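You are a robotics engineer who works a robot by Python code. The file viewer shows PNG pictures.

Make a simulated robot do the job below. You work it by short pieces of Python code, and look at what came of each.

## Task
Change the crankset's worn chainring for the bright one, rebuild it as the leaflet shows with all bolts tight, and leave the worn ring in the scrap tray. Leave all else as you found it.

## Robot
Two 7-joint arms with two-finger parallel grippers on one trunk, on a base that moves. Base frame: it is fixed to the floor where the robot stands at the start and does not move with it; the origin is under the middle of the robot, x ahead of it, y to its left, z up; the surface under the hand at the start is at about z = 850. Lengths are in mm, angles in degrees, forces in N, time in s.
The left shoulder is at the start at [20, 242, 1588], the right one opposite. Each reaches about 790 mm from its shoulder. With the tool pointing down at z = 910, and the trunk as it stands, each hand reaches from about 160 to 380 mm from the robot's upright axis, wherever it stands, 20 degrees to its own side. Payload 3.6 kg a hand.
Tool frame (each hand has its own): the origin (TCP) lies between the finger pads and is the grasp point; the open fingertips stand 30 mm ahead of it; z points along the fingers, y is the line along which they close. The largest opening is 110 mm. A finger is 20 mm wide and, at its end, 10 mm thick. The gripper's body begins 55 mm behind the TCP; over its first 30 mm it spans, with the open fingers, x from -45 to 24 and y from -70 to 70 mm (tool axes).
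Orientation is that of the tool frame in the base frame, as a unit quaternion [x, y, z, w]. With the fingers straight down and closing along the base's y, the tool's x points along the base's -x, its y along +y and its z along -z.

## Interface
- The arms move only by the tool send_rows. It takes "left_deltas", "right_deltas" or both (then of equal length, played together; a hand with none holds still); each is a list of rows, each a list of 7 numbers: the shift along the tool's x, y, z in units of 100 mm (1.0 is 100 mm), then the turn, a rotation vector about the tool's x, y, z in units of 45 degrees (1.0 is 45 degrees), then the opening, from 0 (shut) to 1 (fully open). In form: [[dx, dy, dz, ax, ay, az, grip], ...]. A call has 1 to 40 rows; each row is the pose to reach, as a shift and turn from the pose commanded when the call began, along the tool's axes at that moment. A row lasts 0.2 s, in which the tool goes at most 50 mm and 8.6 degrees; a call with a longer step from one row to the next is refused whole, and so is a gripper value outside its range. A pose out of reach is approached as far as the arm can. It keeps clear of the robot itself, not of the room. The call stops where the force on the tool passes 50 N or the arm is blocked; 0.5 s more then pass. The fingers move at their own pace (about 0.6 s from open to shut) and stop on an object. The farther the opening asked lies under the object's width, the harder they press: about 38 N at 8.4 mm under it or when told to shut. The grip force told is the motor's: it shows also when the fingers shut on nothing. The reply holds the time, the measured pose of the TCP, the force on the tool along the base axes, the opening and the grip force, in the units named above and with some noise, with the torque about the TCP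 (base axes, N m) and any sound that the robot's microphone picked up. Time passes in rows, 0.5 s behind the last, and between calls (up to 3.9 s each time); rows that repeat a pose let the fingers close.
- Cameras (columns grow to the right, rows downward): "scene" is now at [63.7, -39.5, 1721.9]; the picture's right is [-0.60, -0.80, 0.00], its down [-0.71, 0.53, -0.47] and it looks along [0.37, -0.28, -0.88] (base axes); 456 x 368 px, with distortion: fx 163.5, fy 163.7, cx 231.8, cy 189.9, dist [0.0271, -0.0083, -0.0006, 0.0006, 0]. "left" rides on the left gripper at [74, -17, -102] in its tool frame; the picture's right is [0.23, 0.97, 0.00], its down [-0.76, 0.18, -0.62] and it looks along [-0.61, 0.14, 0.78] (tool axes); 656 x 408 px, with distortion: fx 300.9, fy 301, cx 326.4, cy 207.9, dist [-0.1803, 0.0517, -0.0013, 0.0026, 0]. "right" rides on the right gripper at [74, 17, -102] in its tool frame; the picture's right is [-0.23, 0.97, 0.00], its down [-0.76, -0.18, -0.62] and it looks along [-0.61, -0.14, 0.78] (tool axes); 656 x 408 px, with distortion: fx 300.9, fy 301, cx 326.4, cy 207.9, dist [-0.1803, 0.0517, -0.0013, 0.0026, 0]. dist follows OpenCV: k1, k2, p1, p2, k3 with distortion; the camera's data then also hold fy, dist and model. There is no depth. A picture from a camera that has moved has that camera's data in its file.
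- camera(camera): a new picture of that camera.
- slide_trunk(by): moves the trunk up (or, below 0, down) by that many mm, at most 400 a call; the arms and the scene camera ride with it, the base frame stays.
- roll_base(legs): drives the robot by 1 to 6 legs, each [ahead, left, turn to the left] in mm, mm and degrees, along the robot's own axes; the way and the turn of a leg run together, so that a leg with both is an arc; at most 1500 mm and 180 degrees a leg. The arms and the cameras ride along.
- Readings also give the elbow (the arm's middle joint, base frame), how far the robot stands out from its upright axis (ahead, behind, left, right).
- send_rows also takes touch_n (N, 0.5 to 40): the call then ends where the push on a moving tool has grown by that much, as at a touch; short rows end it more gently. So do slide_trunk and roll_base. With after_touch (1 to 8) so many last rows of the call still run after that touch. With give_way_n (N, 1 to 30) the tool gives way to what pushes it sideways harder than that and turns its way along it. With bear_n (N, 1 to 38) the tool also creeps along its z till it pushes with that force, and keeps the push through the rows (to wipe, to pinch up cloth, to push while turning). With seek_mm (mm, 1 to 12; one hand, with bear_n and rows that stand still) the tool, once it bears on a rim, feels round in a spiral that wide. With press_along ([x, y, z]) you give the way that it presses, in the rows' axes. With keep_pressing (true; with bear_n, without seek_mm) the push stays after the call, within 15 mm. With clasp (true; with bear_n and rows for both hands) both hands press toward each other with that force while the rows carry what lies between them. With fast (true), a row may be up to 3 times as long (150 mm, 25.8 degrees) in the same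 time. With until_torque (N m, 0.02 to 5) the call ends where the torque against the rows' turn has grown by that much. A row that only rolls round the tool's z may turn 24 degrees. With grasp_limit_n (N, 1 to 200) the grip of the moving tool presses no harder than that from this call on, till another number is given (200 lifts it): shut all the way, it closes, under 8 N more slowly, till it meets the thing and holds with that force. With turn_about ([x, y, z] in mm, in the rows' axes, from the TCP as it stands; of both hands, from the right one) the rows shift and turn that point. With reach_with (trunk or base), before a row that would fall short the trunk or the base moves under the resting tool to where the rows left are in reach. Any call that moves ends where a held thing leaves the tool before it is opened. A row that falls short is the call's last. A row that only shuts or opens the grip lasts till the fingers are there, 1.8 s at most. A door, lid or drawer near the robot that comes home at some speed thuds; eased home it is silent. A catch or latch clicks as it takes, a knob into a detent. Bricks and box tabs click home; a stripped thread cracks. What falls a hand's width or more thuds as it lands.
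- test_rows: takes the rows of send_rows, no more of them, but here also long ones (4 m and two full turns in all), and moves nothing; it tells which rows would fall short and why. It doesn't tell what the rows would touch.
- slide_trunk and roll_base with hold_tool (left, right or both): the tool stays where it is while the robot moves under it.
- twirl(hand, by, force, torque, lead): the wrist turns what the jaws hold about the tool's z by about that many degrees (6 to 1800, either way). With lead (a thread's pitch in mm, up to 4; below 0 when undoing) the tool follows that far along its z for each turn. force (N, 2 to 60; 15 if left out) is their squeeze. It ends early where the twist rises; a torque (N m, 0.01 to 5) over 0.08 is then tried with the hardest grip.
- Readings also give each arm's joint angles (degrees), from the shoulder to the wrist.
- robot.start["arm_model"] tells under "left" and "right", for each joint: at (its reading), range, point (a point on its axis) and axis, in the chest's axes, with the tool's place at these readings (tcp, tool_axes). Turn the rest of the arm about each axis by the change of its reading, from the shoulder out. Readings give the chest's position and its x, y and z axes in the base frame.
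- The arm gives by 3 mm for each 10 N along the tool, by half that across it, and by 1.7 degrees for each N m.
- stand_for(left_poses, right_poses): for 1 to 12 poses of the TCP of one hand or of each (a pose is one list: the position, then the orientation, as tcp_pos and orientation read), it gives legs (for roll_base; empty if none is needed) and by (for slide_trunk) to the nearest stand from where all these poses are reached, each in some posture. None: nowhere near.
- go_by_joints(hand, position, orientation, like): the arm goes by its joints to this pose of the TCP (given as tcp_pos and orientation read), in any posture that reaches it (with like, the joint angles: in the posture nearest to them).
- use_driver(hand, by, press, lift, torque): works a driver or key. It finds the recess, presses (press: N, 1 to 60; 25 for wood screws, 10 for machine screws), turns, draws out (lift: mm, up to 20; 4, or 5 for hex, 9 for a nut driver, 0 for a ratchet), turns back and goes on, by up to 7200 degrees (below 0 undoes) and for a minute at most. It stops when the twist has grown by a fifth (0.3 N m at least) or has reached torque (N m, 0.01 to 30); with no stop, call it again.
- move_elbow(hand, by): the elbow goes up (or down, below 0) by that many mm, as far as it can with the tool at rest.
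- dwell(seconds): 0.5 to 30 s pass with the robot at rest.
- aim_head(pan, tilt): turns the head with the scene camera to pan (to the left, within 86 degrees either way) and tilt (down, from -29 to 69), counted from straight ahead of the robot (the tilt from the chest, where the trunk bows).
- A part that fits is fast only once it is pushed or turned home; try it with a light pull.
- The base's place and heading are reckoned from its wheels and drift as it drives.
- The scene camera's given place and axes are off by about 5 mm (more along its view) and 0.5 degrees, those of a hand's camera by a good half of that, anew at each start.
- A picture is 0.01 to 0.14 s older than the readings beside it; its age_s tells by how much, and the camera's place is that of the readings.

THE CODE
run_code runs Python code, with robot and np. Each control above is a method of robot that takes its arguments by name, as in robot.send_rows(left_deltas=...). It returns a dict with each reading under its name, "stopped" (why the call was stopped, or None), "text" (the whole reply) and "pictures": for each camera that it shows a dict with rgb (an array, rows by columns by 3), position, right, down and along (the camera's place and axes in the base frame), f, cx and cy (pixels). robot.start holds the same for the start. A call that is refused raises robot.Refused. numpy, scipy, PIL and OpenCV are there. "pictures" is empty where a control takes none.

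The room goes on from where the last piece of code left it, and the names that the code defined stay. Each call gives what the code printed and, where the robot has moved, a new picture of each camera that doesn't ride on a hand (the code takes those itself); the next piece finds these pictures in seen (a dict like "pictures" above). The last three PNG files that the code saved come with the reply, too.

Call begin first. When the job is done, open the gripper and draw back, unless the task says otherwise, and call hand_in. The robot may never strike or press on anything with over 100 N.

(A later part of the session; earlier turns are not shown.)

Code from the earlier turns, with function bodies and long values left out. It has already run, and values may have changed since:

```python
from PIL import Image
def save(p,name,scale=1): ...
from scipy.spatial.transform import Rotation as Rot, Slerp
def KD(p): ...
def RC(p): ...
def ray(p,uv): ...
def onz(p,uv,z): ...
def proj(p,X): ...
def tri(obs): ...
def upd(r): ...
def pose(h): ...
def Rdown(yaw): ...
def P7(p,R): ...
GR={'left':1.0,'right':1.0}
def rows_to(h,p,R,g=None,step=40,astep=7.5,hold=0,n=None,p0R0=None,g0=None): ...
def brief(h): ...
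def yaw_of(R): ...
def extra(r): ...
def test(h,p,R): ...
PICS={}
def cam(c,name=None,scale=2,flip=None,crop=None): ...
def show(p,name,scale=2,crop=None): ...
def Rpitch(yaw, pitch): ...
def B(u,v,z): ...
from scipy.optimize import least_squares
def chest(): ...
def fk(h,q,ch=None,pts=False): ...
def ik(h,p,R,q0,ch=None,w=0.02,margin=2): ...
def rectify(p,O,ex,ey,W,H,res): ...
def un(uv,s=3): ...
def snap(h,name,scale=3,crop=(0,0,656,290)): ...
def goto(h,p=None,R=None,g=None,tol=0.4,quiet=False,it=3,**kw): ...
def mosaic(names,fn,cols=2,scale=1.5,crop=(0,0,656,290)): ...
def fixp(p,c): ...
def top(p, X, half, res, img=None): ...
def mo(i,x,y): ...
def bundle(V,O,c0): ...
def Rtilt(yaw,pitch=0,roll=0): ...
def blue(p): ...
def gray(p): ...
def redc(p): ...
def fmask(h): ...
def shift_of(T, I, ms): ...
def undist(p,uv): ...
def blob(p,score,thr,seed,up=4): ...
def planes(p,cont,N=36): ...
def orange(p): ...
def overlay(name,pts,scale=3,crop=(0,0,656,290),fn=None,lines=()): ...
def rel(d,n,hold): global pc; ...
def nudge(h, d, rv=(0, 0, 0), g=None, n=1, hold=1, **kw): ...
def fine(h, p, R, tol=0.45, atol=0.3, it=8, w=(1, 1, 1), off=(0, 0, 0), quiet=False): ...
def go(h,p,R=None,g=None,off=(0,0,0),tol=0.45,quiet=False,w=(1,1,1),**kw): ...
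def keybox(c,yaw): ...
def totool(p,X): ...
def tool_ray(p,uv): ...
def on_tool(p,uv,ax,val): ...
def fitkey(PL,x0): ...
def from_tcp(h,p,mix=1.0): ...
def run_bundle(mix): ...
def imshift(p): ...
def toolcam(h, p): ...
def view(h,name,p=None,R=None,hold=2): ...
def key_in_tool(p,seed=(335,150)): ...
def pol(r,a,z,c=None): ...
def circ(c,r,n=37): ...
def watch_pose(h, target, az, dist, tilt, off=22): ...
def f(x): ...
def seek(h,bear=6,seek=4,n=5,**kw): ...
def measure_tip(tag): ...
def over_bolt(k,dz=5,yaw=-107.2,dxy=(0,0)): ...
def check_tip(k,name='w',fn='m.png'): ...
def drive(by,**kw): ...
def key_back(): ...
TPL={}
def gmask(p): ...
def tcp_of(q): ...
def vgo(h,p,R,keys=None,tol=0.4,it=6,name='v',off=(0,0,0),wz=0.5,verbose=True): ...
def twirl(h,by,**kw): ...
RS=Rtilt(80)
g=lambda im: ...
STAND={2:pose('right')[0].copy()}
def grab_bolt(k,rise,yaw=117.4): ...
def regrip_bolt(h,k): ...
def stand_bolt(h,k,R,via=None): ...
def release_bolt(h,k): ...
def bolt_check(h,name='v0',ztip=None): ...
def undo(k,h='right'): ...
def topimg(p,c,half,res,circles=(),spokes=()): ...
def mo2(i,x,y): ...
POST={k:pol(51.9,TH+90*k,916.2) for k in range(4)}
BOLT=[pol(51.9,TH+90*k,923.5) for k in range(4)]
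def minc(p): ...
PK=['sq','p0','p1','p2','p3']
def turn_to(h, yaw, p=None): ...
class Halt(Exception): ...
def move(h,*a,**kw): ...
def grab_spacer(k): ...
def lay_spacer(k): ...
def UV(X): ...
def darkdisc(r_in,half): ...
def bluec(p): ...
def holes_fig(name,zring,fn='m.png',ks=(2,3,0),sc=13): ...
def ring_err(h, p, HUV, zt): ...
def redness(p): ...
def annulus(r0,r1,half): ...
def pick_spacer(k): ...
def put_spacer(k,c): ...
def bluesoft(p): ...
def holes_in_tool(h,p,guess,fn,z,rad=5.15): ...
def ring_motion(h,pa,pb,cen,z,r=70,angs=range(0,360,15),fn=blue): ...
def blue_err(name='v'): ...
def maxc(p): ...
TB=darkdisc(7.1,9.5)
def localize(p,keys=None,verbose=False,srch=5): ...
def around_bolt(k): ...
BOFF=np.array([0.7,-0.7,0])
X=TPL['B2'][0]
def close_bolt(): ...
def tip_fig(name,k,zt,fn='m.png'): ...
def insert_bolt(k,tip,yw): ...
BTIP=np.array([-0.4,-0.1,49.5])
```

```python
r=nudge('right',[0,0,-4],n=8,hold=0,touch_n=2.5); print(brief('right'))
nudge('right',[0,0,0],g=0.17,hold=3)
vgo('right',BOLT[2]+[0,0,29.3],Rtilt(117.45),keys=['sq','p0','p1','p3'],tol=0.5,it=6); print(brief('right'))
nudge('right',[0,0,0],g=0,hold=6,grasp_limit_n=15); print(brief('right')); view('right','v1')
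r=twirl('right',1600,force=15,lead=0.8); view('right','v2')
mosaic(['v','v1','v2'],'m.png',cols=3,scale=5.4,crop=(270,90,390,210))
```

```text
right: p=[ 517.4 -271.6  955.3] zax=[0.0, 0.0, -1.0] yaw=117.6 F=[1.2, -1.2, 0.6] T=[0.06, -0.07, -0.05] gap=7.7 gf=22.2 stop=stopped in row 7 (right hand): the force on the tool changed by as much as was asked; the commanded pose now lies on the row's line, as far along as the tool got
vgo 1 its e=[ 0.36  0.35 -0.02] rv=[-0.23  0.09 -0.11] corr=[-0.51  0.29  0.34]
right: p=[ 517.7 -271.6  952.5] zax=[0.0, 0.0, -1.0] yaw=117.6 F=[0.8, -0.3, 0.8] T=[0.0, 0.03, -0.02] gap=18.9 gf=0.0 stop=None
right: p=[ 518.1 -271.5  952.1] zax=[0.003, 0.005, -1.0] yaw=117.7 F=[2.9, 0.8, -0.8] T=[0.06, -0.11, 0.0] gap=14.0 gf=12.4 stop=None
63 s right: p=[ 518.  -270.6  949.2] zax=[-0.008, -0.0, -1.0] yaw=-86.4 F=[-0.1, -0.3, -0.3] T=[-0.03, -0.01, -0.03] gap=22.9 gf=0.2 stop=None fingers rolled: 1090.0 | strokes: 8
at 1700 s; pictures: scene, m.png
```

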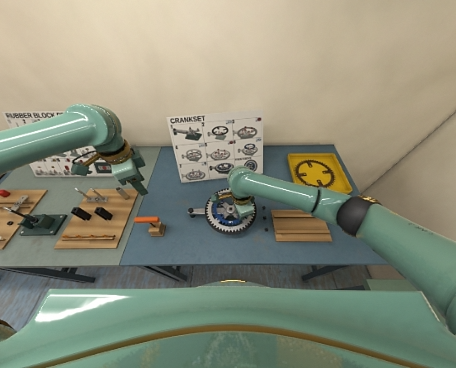

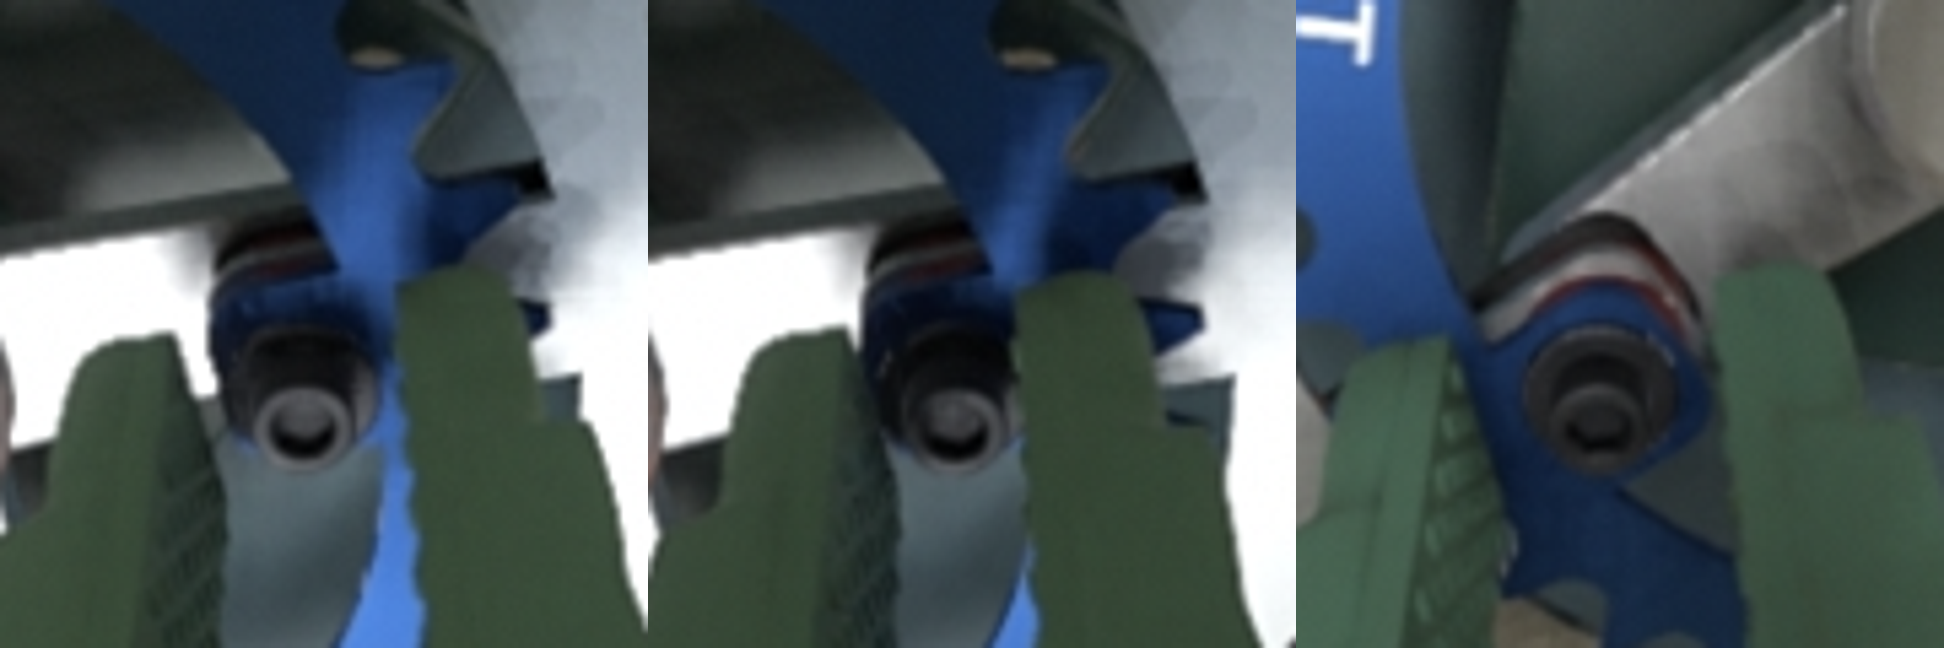

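```python
def snug(k,dz=27.0):
    h='right'; R=Rtilt(yaw_of(pose(h)[1])); keys=[x for x in PK if x!=f'p{k}']
    vgo(h,BOLT[k]+[0,0,dz],R,keys=keys,tol=0.6,it=4)
    nudge(h,[0,0,0],g=0,hold=6,grasp_limit_n=15); print(brief(h))
    r=twirl(h,900,force=15,lead=0.8); view(h,'v2'); return r
snug(2); show(PICS['v2'],'m',7,(270,90,390,210))
```

```text
vgo 1 its e=[ 0.25 -0.09  1.03] rv=[-0.19  0.12  0.09] corr=[-0.58  0.24 -0.2 ]
right: p=[ 517.8 -268.   950.1] zax=[0.001, 0.007, -1.0] yaw=-86.4 F=[2.4, 1.5, 0.5] T=[0.03, -0.06, -0.01] gap=8.7 gf=24.3 stop=None
56 s right: p=[ 518.7 -270.7  949.2] zax=[0.001, -0.01, -1.0] yaw=31.3 F=[-0.2, 0.2, -0.2] T=[-0.01, 0.0, 0.03] gap=16.4 gf=0.1 stop=it turns too hard, or the strokes slip, at about 0.13 N m fingers rolled: 382.0 | strokes: 8 | stopped: it turns too hard, or the strokes slip, at about 0.13 N m
at 1759 s; pictures: scene, m.png
```

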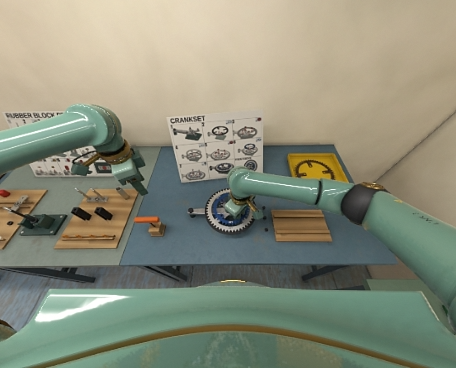

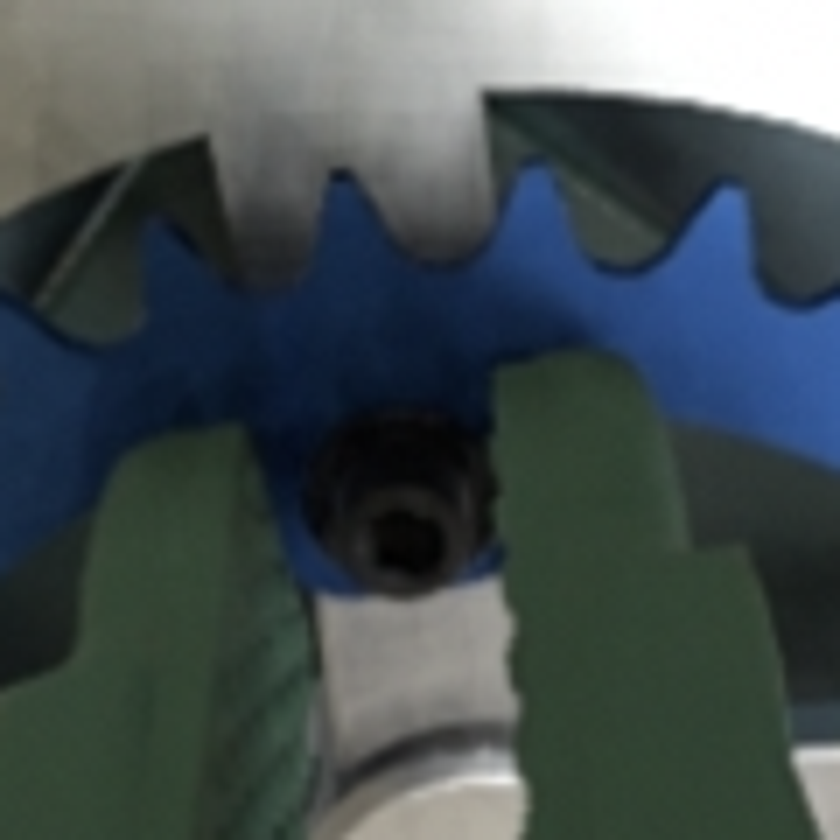

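```python
def around_bolt(k):
    h='right'; X=TPL[f'B{k}'][0]; GR[h]=28/110
    if pose(h)[0][2]<990: nudge(h,[0,0,10],n=2,hold=0); nudge(h,[0,0,1000-pose(h)[0][2]],n=3,hold=0)
    turn_to(h,80,X*[1,1,0]+[0,0,1000])
    move(h,X*[1,1,0]+[0,0,918],RS,step=25,hold=1,quiet=True)
    vgo(h,X*[1,1,0]+[0,0,910],RS,keys=[f'B{k}'],tol=1.0,it=3,off=BOFF)
    vgo(h,X*[1,1,0]+[0,0,898.0],RS,keys=[f'B{k}'],tol=0.55,it=10,wz=0.8,off=BOFF)
    print(brief(h)); bolt_check(h,'v',ztip=tcp_of(PICS['v'])[0][2]-850)
around_bolt(0)
```

```text
vgo 3 its e=[-2.15 -4.72 -1.24] rv=[ 0.27  0.02 -0.28] corr=[1.18 4.73 0.  ]
vgo 10 its e=[ 0.39 -0.35 -0.72] rv=[ 0.01 -0.07  0.15] corr=[-1.73  1.1   0.  ]
right: p=[ 545.5 -394.3  897.5] zax=[-0.003, 0.0, -1.0] yaw=79.9 F=[0.1, -0.3, 0.6] T=[0.01, -0.03, 0.01] gap=28.2 gf=0.1 stop=None
at 1771 s; pictures: scene, m.png
```

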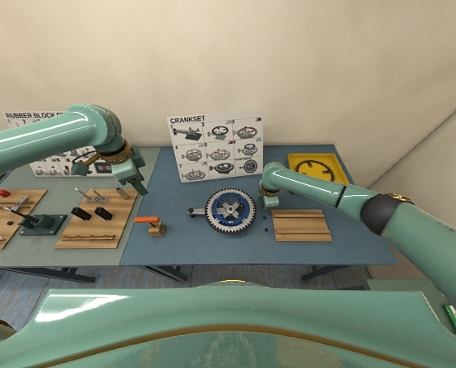

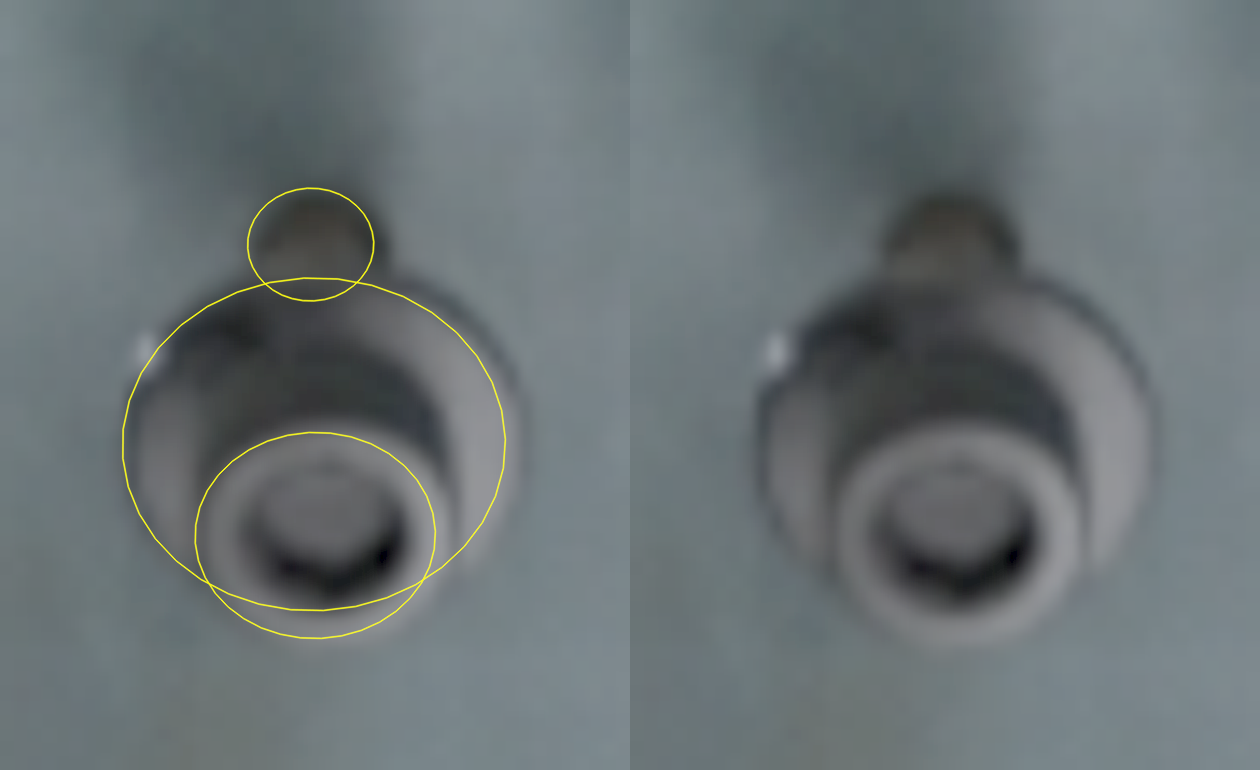

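```python
pv=PICS['v']; uvh=(np.array([327,532])+.5)/14-.5+[305,130]; Xh=onz(pv,uvh,872.2)
TBH=top(pv,Xh,5,0.25,gray(pv))
for k in (1,3): TPL[f'H{k}']=(STAND[k]*[1,1,0]+[0,0,872.2],gray,5,TBH)
ZT=close_bolt()
```

```text
right: p=[ 545.7 -394.3  897.5] zax=[-0.002, -0.001, -1.0] yaw=80.0 F=[0.2, -1.3, 1.4] T=[-0.02, 0.0, -0.01] gap=8.5 gf=23.3 stop=None
at 1776 s; pictures: scene, m.png
```

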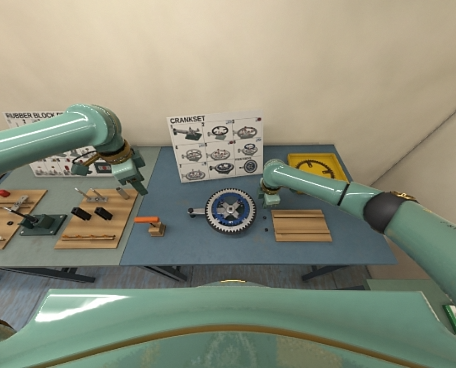

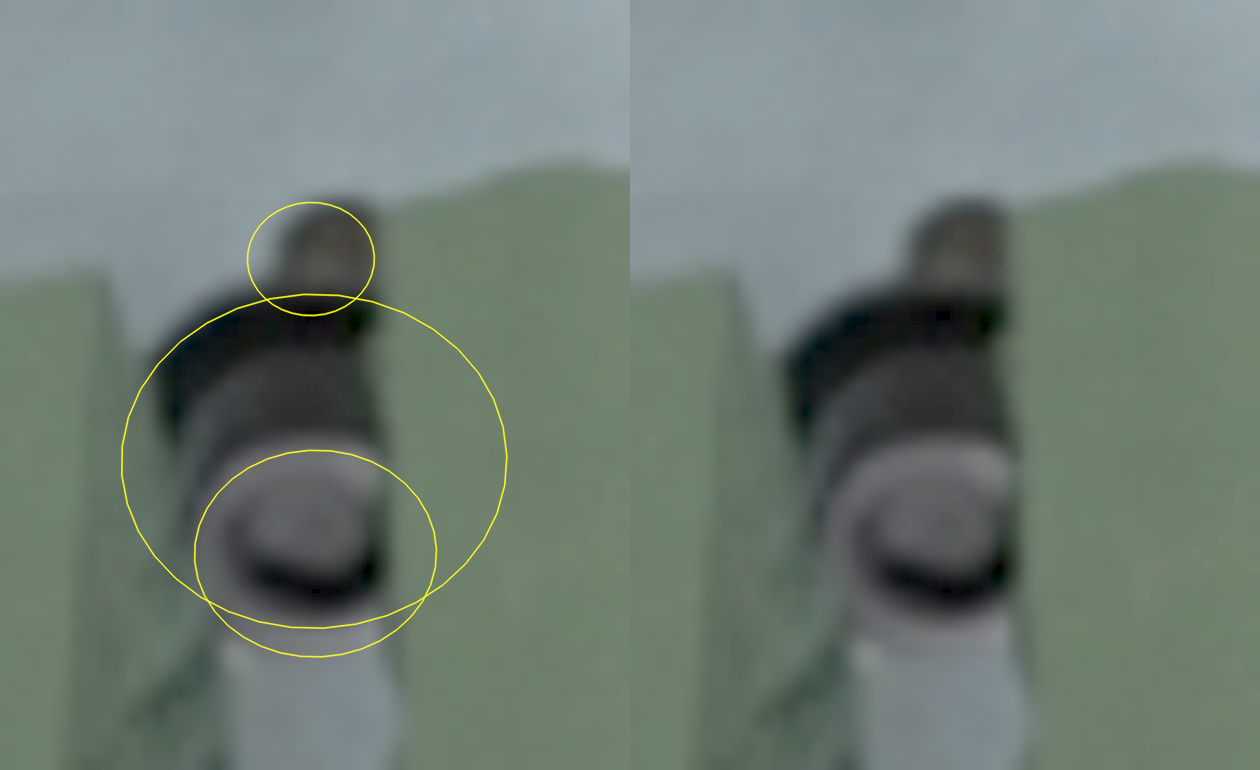

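```python
def bolt_pose(name,tip_xy,head_xy,zt):
    t=toolcam('right',PICS[name]); cv=lambda xy:(np.array(xy)+.5)/14-.5+[305,130]
    a=onz(t,cv(tip_xy),zt); b=onz(t,cv(head_xy),zt-22.2); print(a,b); return a,(a-b)/np.linalg.norm(a-b)
def insert_bolt(k,tip,yw,axis=(0,0,1)):
    h='right'; keys=[x for x in PK if x!=f'p{k}' and (x=='sq' or int(x[1]) not in DONE)]+['t36']*0
    R=Rtilt(yw)*Rot.align_vectors([[0,0,1]],[axis])[0]
    if pose(h)[0][2]<1000: nudge(h,[0,0,1005-pose(h)[0][2]],n=5,hold=0)
    turn_to(h,yw,POST[k]+[0,0,90])
    move(h,POST[k]+[0,0,8]-R.apply(tip),R,step=15,hold=1,quiet=True)
    vgo(h,POST[k]+[0,0,3],R,keys=keys,off=tip,tol=0.35,it=9,wz=0.25)
    a=tip_fig('v',k,tip[2],None)
    r=nudge(h,[0,0,-18],n=22,hold=0,touch_n=1.5); print(brief(h))
    q,_=localize(view(h,'v0'),keys); PICS['v0']=q; tp,tR=tcp_of(q); e=tp+tR.apply(tip)-POST[k]; print('tip',e)
    Image.fromarray(np.vstack([a,tip_fig('v0',k,tip[2],None)])).save('m.png'); return e
DONE=[2]
BTIP,BAX=bolt_pose('v1',(343,256),(306,540),47.8)
e=insert_bolt(0,BTIP,117.45,BAX)
```

```text
[-0.32  1.25 47.8 ] [ 0.49 -0.21 25.6 ]
vgo 5 its e=[ 0.18 -0.1  -0.14] rv=[ 0.07 -0.17  0.05] corr=[-0.76 -0.37 -0.47]
right: p=[ 608.8 -222.7  954.5] zax=[0.075, -0.003, -0.997] yaw=117.5 F=[0.7, -0.7, -0.2] T=[0.02, -0.02, 0.01] gap=8.5 gf=22.8 stop=stopped in row 16 (right hand): the force on the tool changed by as much as was asked; the commanded pose now lies on the row's line, as far along as the tool got
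tip [-0.33 -0.62 -9.39]
at 1787 s; pictures: scene, m.png
```

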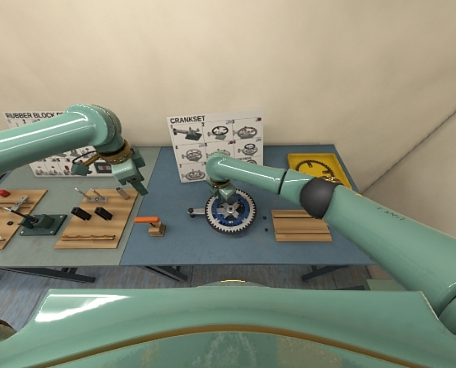

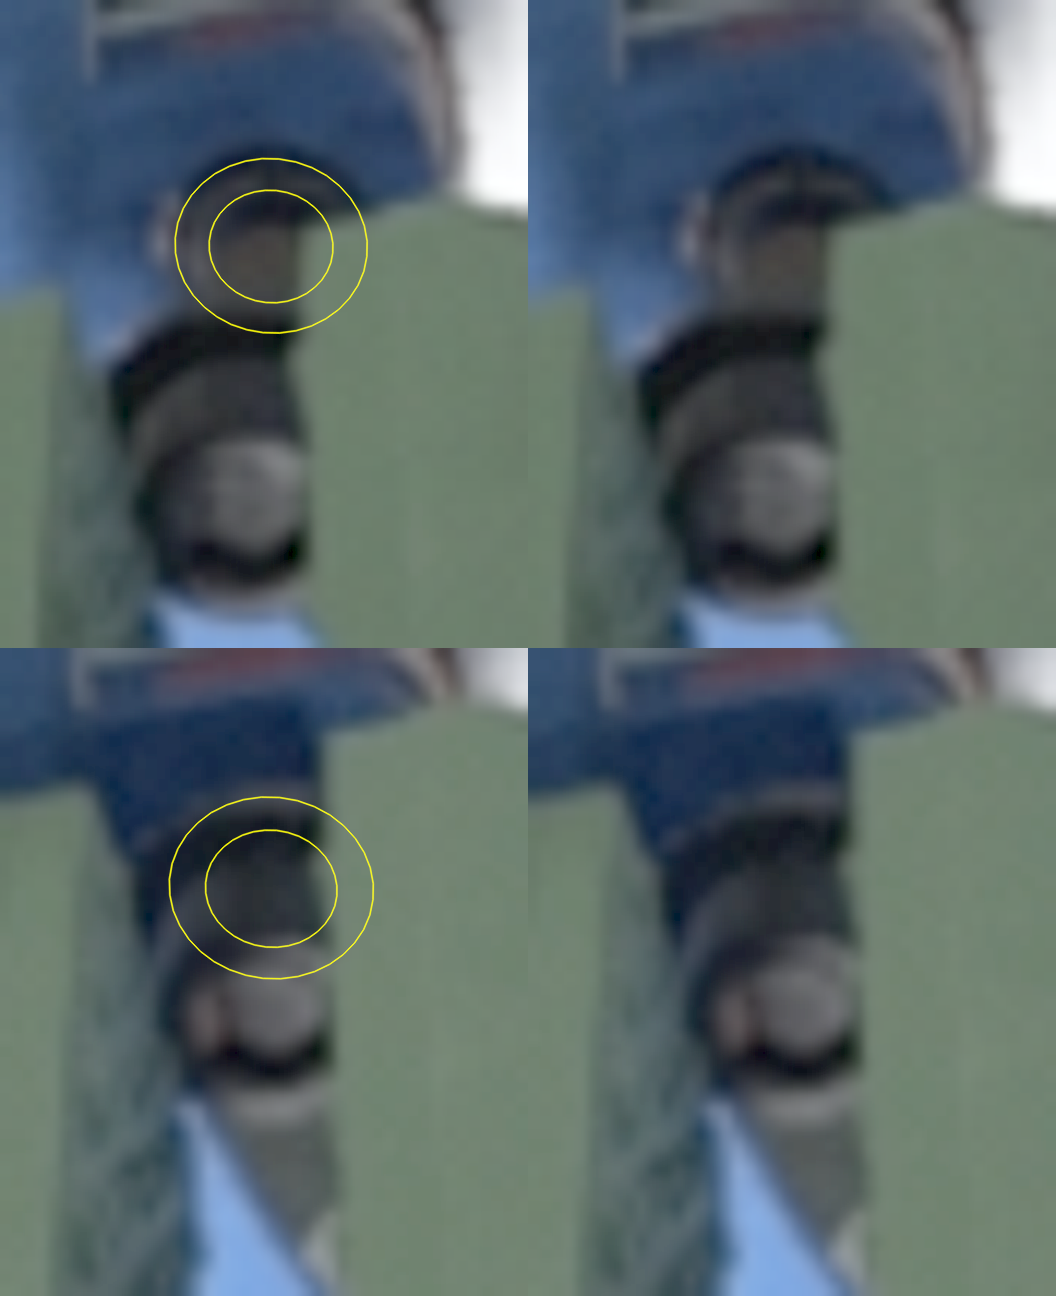

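```python
def run_in(k,yw):
    h='right'; keys=[x for x in PK if x=='sq' or (int(x[1]) not in DONE and x!=f'p{k}')]+['t36']
    nudge(h,[0,0,-3],n=6,hold=0,touch_n=2)
    nudge(h,[0,0,0],g=0.19,hold=3)
    move(h,BOLT[k]+[0,0,32],Rtilt(yw),hold=1,quiet=True)
    vgo(h,BOLT[k]+[0,0,30.6],Rtilt(yw),keys=keys,tol=0.5,it=6,wz=0.8)
    nudge(h,[0,0,0],g=0,hold=6,grasp_limit_n=15); print(brief(h)); view(h,'v1')
    tot=0
    for i in range(3):
        r=twirl(h,1700-tot,force=15,lead=0.8); tot+=r['fingers rolled']
        if r['stopped'] or tot>1650: break
    view(h,'v2'); print('total',tot)
    mosaic(['v1','v2'],'m.png',cols=2,scale=6,crop=(270,90,390,210))
run_in(0,117.45)
```

```text
vgo 2 its e=[-0.09 -0.29 -0.23] rv=[-0.22  0.07  0.04] corr=[-0.63  0.02 -0.3 ]
right: p=[ 611.1 -223.2  954.3] zax=[0.001, 0.002, -1.0] yaw=117.3 F=[-2.8, -0.3, 1.3] T=[-0.07, 0.01, 0.0] gap=7.9 gf=26.2 stop=None
74 s right: p=[ 610.9 -222.1  950.9] zax=[-0.005, -0.012, -1.0] yaw=-83.5 F=[-0.9, -0.6, 0.1] T=[-0.01, -0.01, 0.0] gap=15.6 gf=0.1 stop=None fingers rolled: 1280.0 | strokes: 9
35 s right: p=[ 610.8 -222.3  950.9] zax=[-0.001, -0.009, -1.0] yaw=36.1 F=[0.4, 0.5, 0.1] T=[-0.01, 0.0, -0.02] gap=16.1 gf=0.2 stop=None fingers rolled: 420.0 | strokes: 4
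total 1700.0
at 1902 s; pictures: scene, m.png
```

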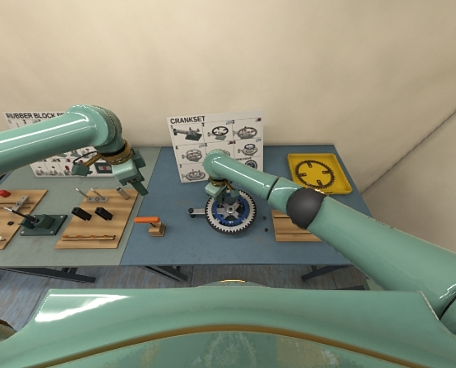

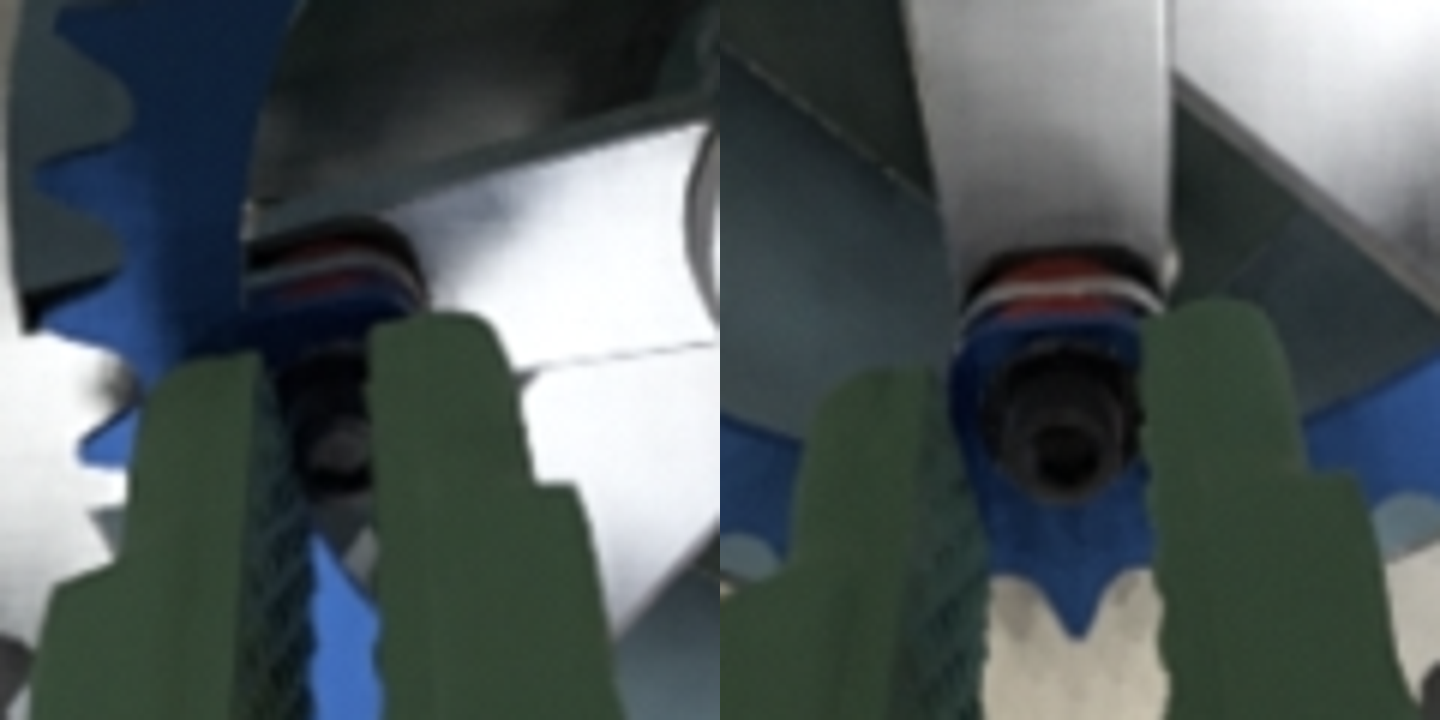

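```python
def snug(k,dz=26.0,by=500):
    h='right'; R=Rtilt(yaw_of(pose(h)[1])); keys=[x for x in PK if x=='sq' or (int(x[1]) not in DONE and x!=f'p{k}')]+['t36']
    vgo(h,BOLT[k]+[0,0,dz],R,keys=keys,tol=0.6,it=4)
    nudge(h,[0,0,0],g=0,hold=6,grasp_limit_n=15); print(brief(h))
    r=twirl(h,by,force=15,lead=0.8); view(h,'v2'); return r
snug(0); show(PICS['v2'],'a',6,(270,90,390,210)); DONE.append(0)
def around_bolt(k):
    h='right'; X=TPL[f'H{k}'][0]; GR[h]=max(GR[h],0.2)
    if pose(h)[0][2]<990: nudge(h,[0,0,10],n=2,hold=0); nudge(h,[0,0,1000-pose(h)[0][2]],n=3,hold=0)
    GR[h]=28/110
    turn_to(h,80,X*[1,1,0]+[0,0,1000])
    move(h,X*[1,1,0]+[0,0,918],RS,step=25,hold=1,quiet=True)
    e=vgo(h,X*[1,1,0]+[0,0,908],RS,keys=[f'H{k}'],tol=1.0,it=4)
    if np.linalg.norm(e)>2.5: raise Halt('e')
    vgo(h,X*[1,1,0]+[0,0,898.0],RS,keys=[f'H{k}'],tol=0.45,it=12,wz=0.6,off=(0,-0.3,0))
    print(brief(h)); bolt_check(h,'v',ztip=tcp_of(PICS['v'])[0][2]-850)
around_bolt(3)
```

```text
vgo 1 its e=[ 0.13 -0.26 -0.32] rv=[0.08 0.11 0.02] corr=[-0.38  0.34  0.77]
right: p=[ 610.  -222.8  948.5] zax=[-0.002, -0.001, -1.0] yaw=36.3 F=[-2.2, -0.9, 0.6] T=[-0.01, 0.07, 0.01] gap=8.0 gf=23.9 stop=None
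38 s right: p=[ 612.1 -222.4  948.3] zax=[-0.006, -0.002, -1.0] yaw=79.0 F=[0.0, -0.5, 1.2] T=[-0.03, 0.05, 0.0] gap=15.4 gf=0.1 stop=it turns too hard, or the strokes slip, at about 0.19 N m fingers rolled: 163.0 | strokes: 6 | stopped: it turns too hard, or the strokes slip, at about 0.19 N m
vgo 2 its e=[-0.    0.4  -0.95] rv=[ 0.08 -0.01  0.09] corr=[-1.04 -1.06 -0.  ]
vgo 3 its e=[-0.06  0.43 -0.08] rv=[ 0.03 -0.01  0.1 ] corr=[-0.53 -0.34 -0.  ]
right: p=[ 498.9 -377.7  897.5] zax=[0.001, -0.002, -1.0] yaw=80.0 F=[-0.2, -0.1, -0.6] T=[0.0, -0.01, 0.01] gap=28.2 gf=0.0 stop=None
at 1950 s; pictures: scene, a.png, m.png
```

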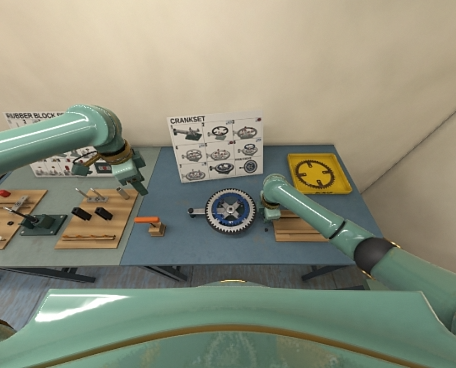

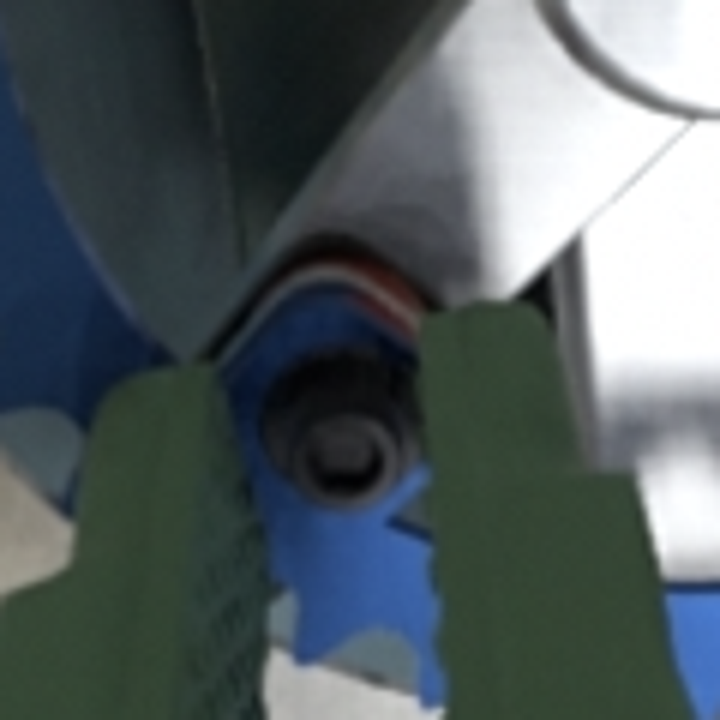

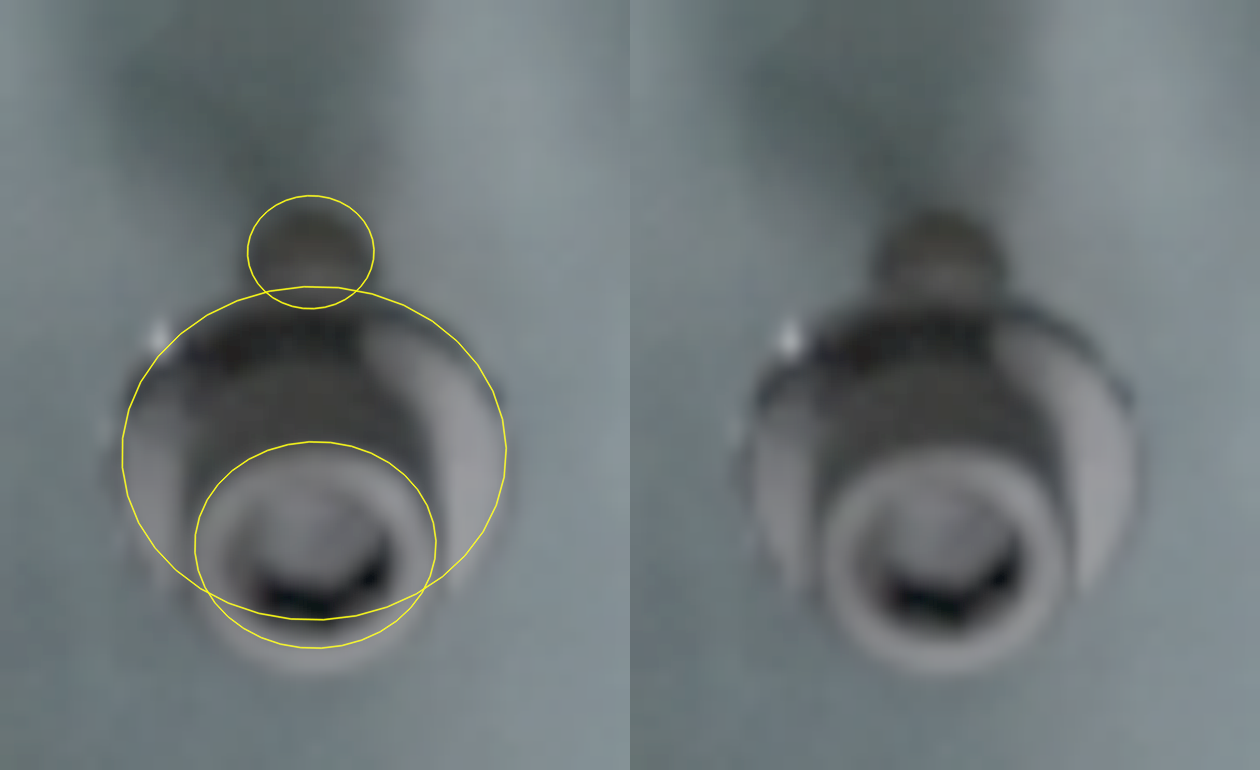

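```python
ZT=close_bolt(); print(ZT)
```

```text
right: p=[ 498.6 -377.5  898.4] zax=[-0.002, -0.001, -1.0] yaw=80.0 F=[-0.5, 0.4, -0.1] T=[-0.01, 0.0, -0.01] gap=8.7 gf=12.0 stop=None
48.39999999999998
at 1954 s; pictures: scene, m.png
```

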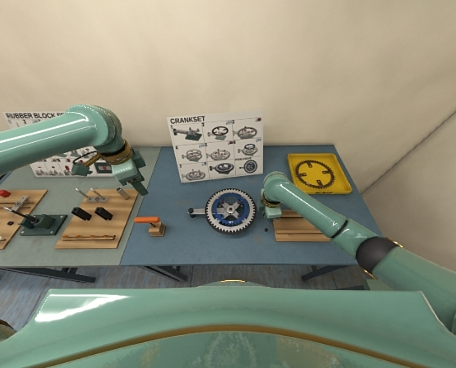

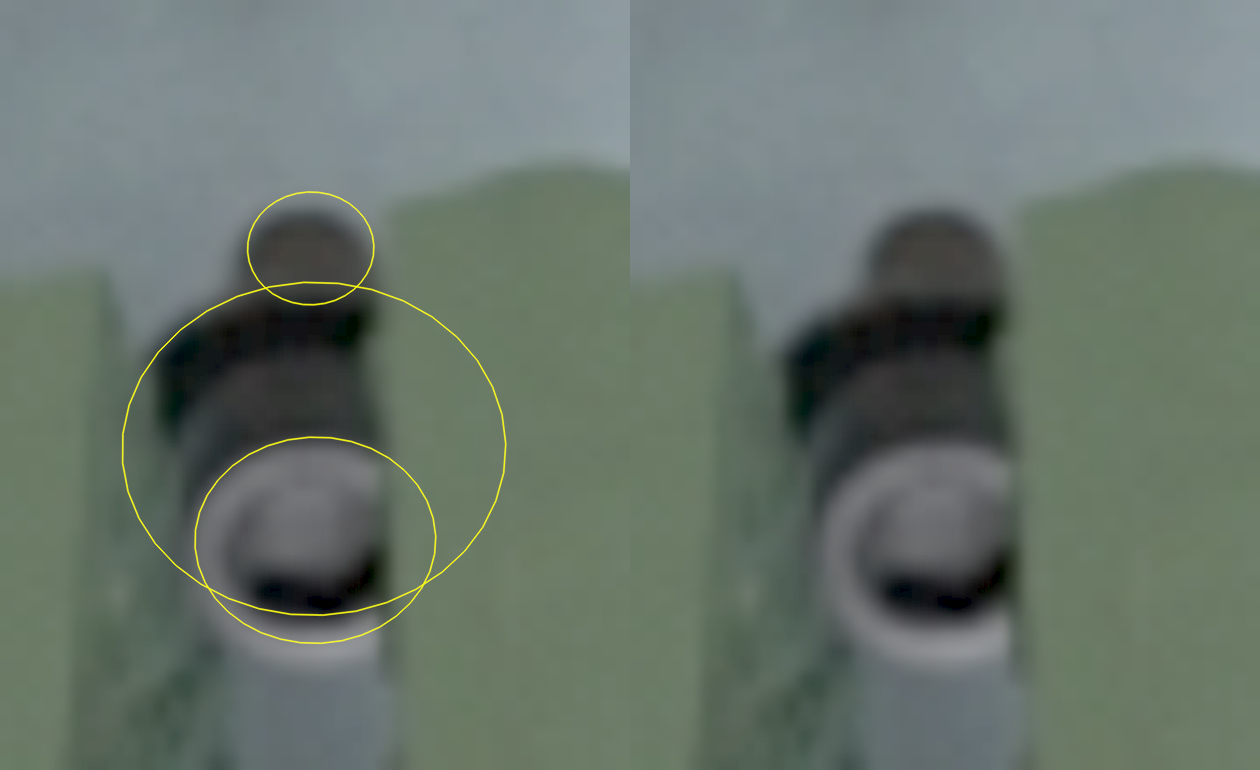

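```python
BTIP,BAX=bolt_pose('v1',(304,266),(308,553),48.0)
e=insert_bolt(3,BTIP,27.45)
```

```text
[-0.5  -0.37 48.  ] [-0.17 -0.29 25.8 ]
vgo 4 its e=[-0.2  -0.1  -1.03] rv=[ 0.19 -0.19 -0.01] corr=[-0.26  0.54 -0.26]
right: p=[ 588.3 -293.4  952.1] zax=[0.006, 0.001, -1.0] yaw=27.5 F=[1.3, -2.0, -0.7] T=[-0.05, -0.01, 0.03] gap=8.5 gf=26.6 stop=stopped in row 20 (right hand): the force on the tool changed by as much as was asked; the commanded pose now lies on the row's line, as far along as the tool got
tip [  0.52   0.15 -11.67]
at 1966 s; pictures: scene, m.png
```

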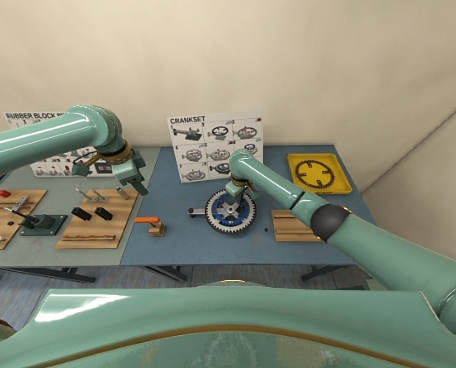

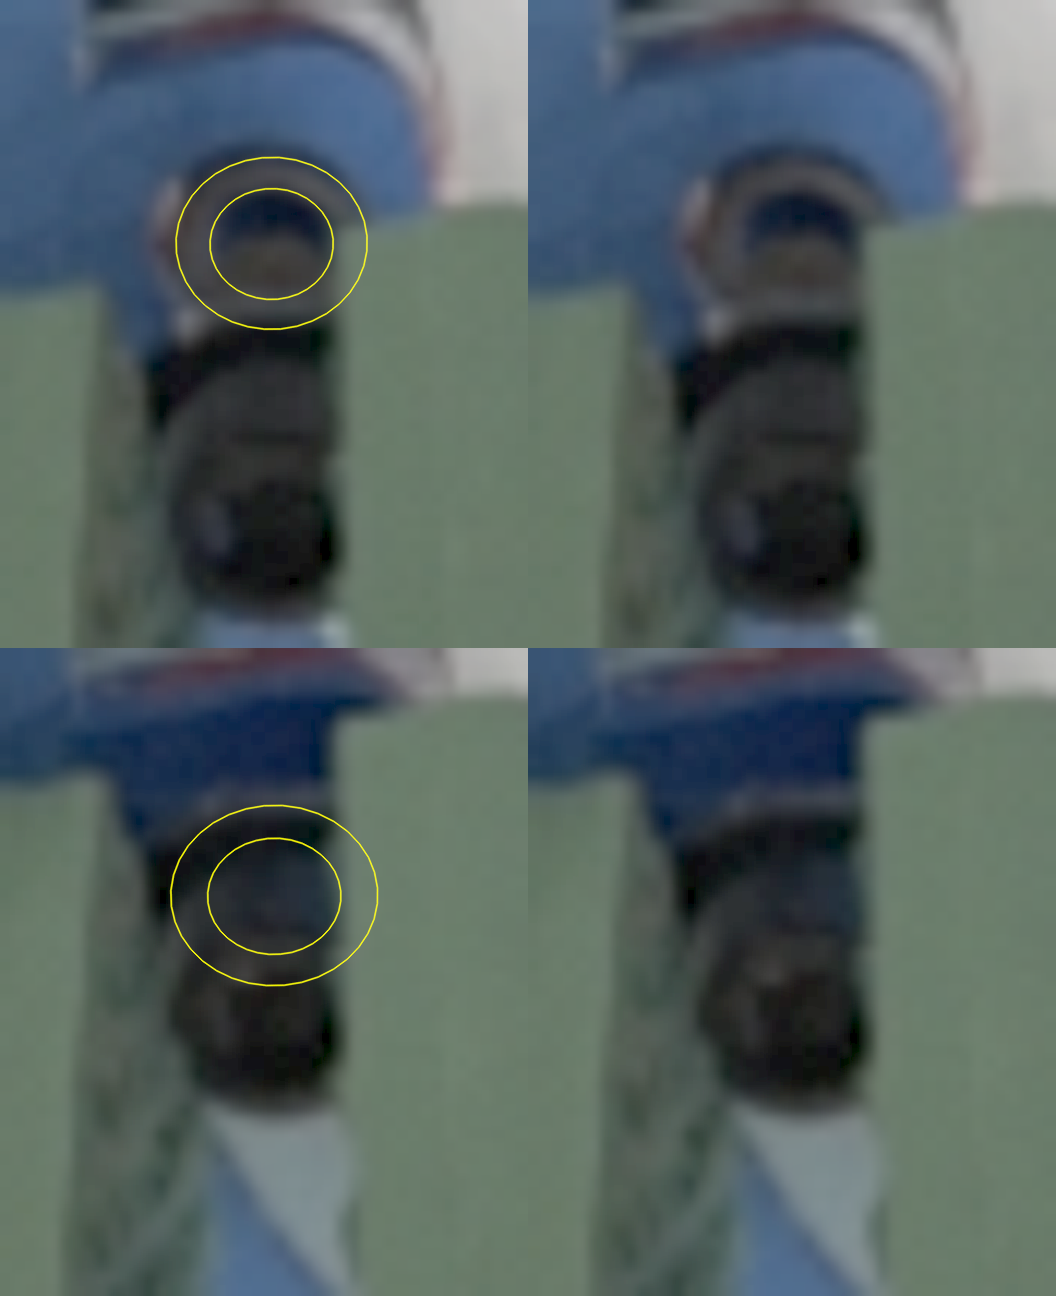

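```python
def run_in(k,yw):
    h='right'; keys=[x for x in PK if x=='sq' or (int(x[1]) not in DONE and x!=f'p{k}')]+['t36']
    nudge(h,[0,0,-2],n=4,hold=0,touch_n=2)
    nudge(h,[0,0,0],g=0.19,hold=3)
    move(h,BOLT[k]+[0,0,31.5],Rtilt(yw),hold=1,quiet=True)
    vgo(h,BOLT[k]+[0,0,30.2],Rtilt(yw),keys=keys,tol=0.5,it=6,wz=0.8)
    nudge(h,[0,0,0],g=0,hold=6,grasp_limit_n=15); print(brief(h)); view(h,'v1')
    r=twirl(h,1200,force=15,lead=0.8)
    if not r['stopped']: r=snug(k,26.8,800)
    view(h,'v2'); mosaic(['v1','v2'],'a.png',cols=2,scale=6,crop=(270,90,390,210)); return r
r=run_in(3,27.45)
if r['stopped']:
    DONE.append(3); around_bolt(1)
```

```text
vgo 6 its e=[-0.2  -0.48 -0.09] rv=[-0.06  0.06  0.  ] corr=[-0.03  0.46  0.49]
right: p=[ 587.2 -292.9  951.7] zax=[0.001, 0.002, -1.0] yaw=27.5 F=[-0.8, -0.1, -0.4] T=[-0.04, 0.01, -0.01] gap=8.5 gf=15.2 stop=None
65 s right: p=[ 587.2 -292.4  951.5] zax=[-0.0, -0.003, -1.0] yaw=-94.2 F=[-0.4, -0.3, 0.2] T=[-0.01, 0.02, -0.01] gap=15.9 gf=0.0 stop=None fingers rolled: 1200.0 | strokes: 8
vgo 2 its e=[ 0.24  0.5  -0.07] rv=[ 0.17  0.07 -0.02] corr=[-1.25  1.48  0.98]
right: p=[ 587.7 -293.4  948.8] zax=[-0.001, -0.001, -1.0] yaw=-94.1 F=[-1.7, 0.0, 1.6] T=[-0.01, 0.11, 0.03] gap=8.6 gf=23.6 stop=stopped in row 3 (right hand): the held thing left the tool; the commanded pose is now the measured one
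45 s right: p=[ 587.8 -292.6  949. ] zax=[-0.003, 0.001, -1.0] yaw=37.1 F=[0.7, -0.1, 0.0] T=[-0.01, 0.01, 0.0] gap=16.6 gf=0.0 stop=it turns too hard, or the strokes slip, at about 0.12 N m fingers rolled: 389.0 | strokes: 6 | stopped: it turns too hard, or the strokes slip, at about 0.12 N m
vgo 2 its e=[ 0.51 -0.16 -1.18] rv=[ 0.   -0.06 -0.  ] corr=[-0.55  1.46  0.  ]
vgo 5 its e=[ 0.17  0.11 -0.5 ] rv=[-0.08 -0.18  0.13] corr=[0.28 0.99 0.  ]
right: p=[ 447.3 -361.7  898.3] zax=[-0.003, 0.0, -1.0] yaw=79.9 F=[0.1, -0.1, 0.0] T=[0.01, -0.03, -0.01] gap=28.3 gf=0.1 stop=None
at 2096 s; pictures: scene, a.png, m.png
```

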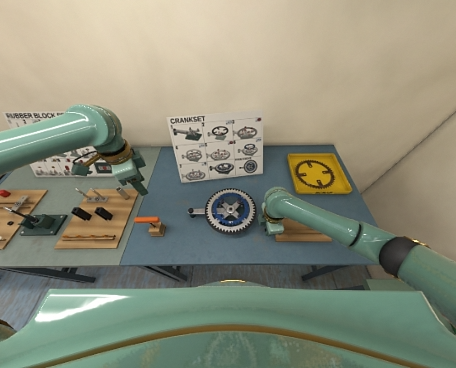

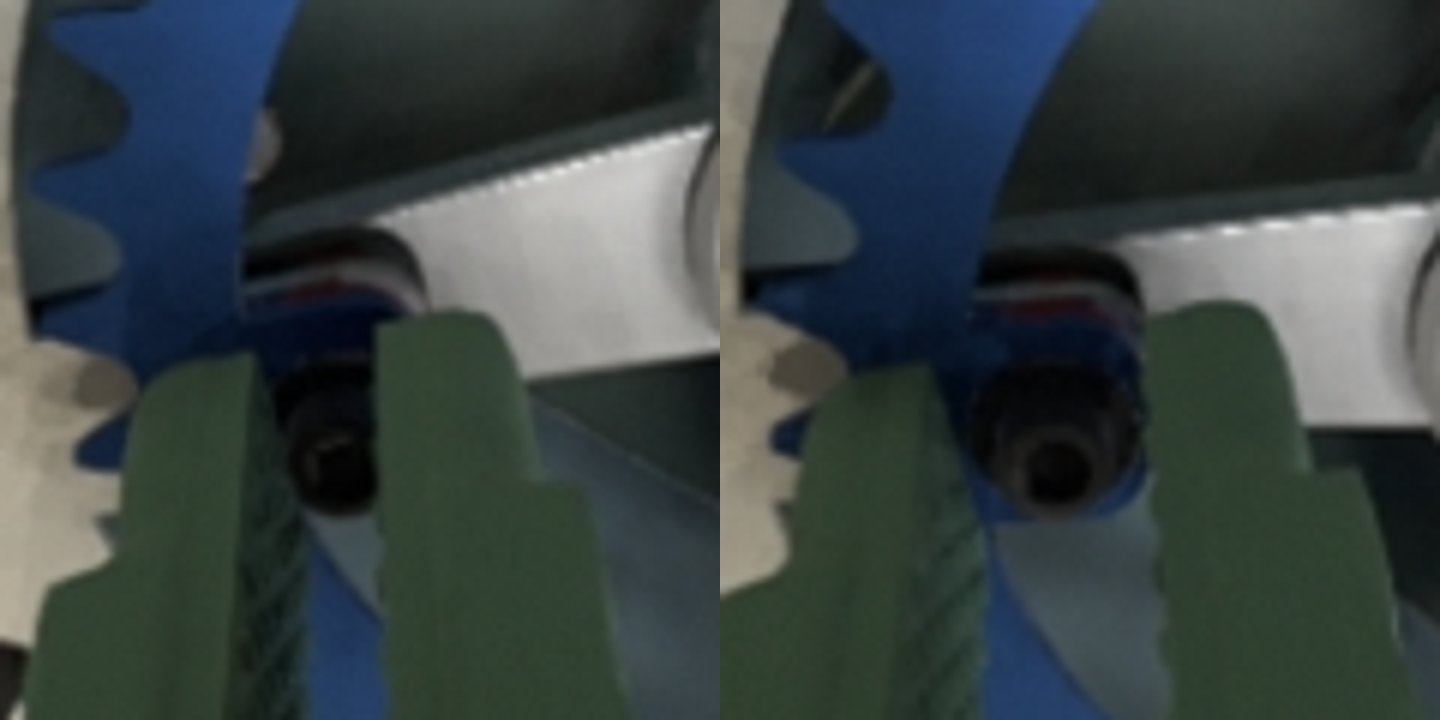

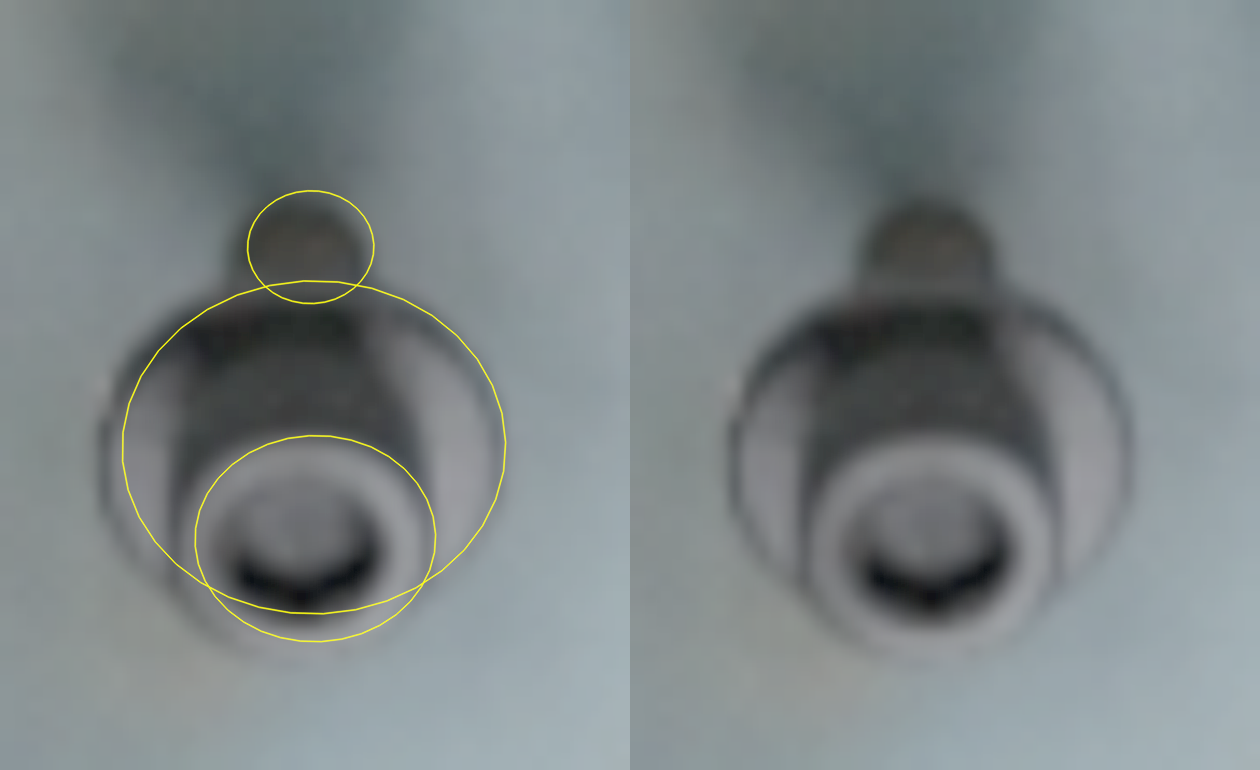

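```python
ZT=close_bolt()
print(ZT)
brief()
```

```text
right: p=[ 447.8 -361.9  898. ] zax=[0.003, -0.003, -1.0] yaw=79.9 F=[-0.4, -0.3, 1.5] T=[0.01, 0.0, 0.0] gap=8.5 gf=21.0 stop=None
48.0
Traceback (most recent call last):
  File "code117", line 3, in <module>
    brief()
    ~~~~~^^
TypeError: brief() missing 1 required positional argument: 'h'
at 2100 s; pictures: scene, m.png
```

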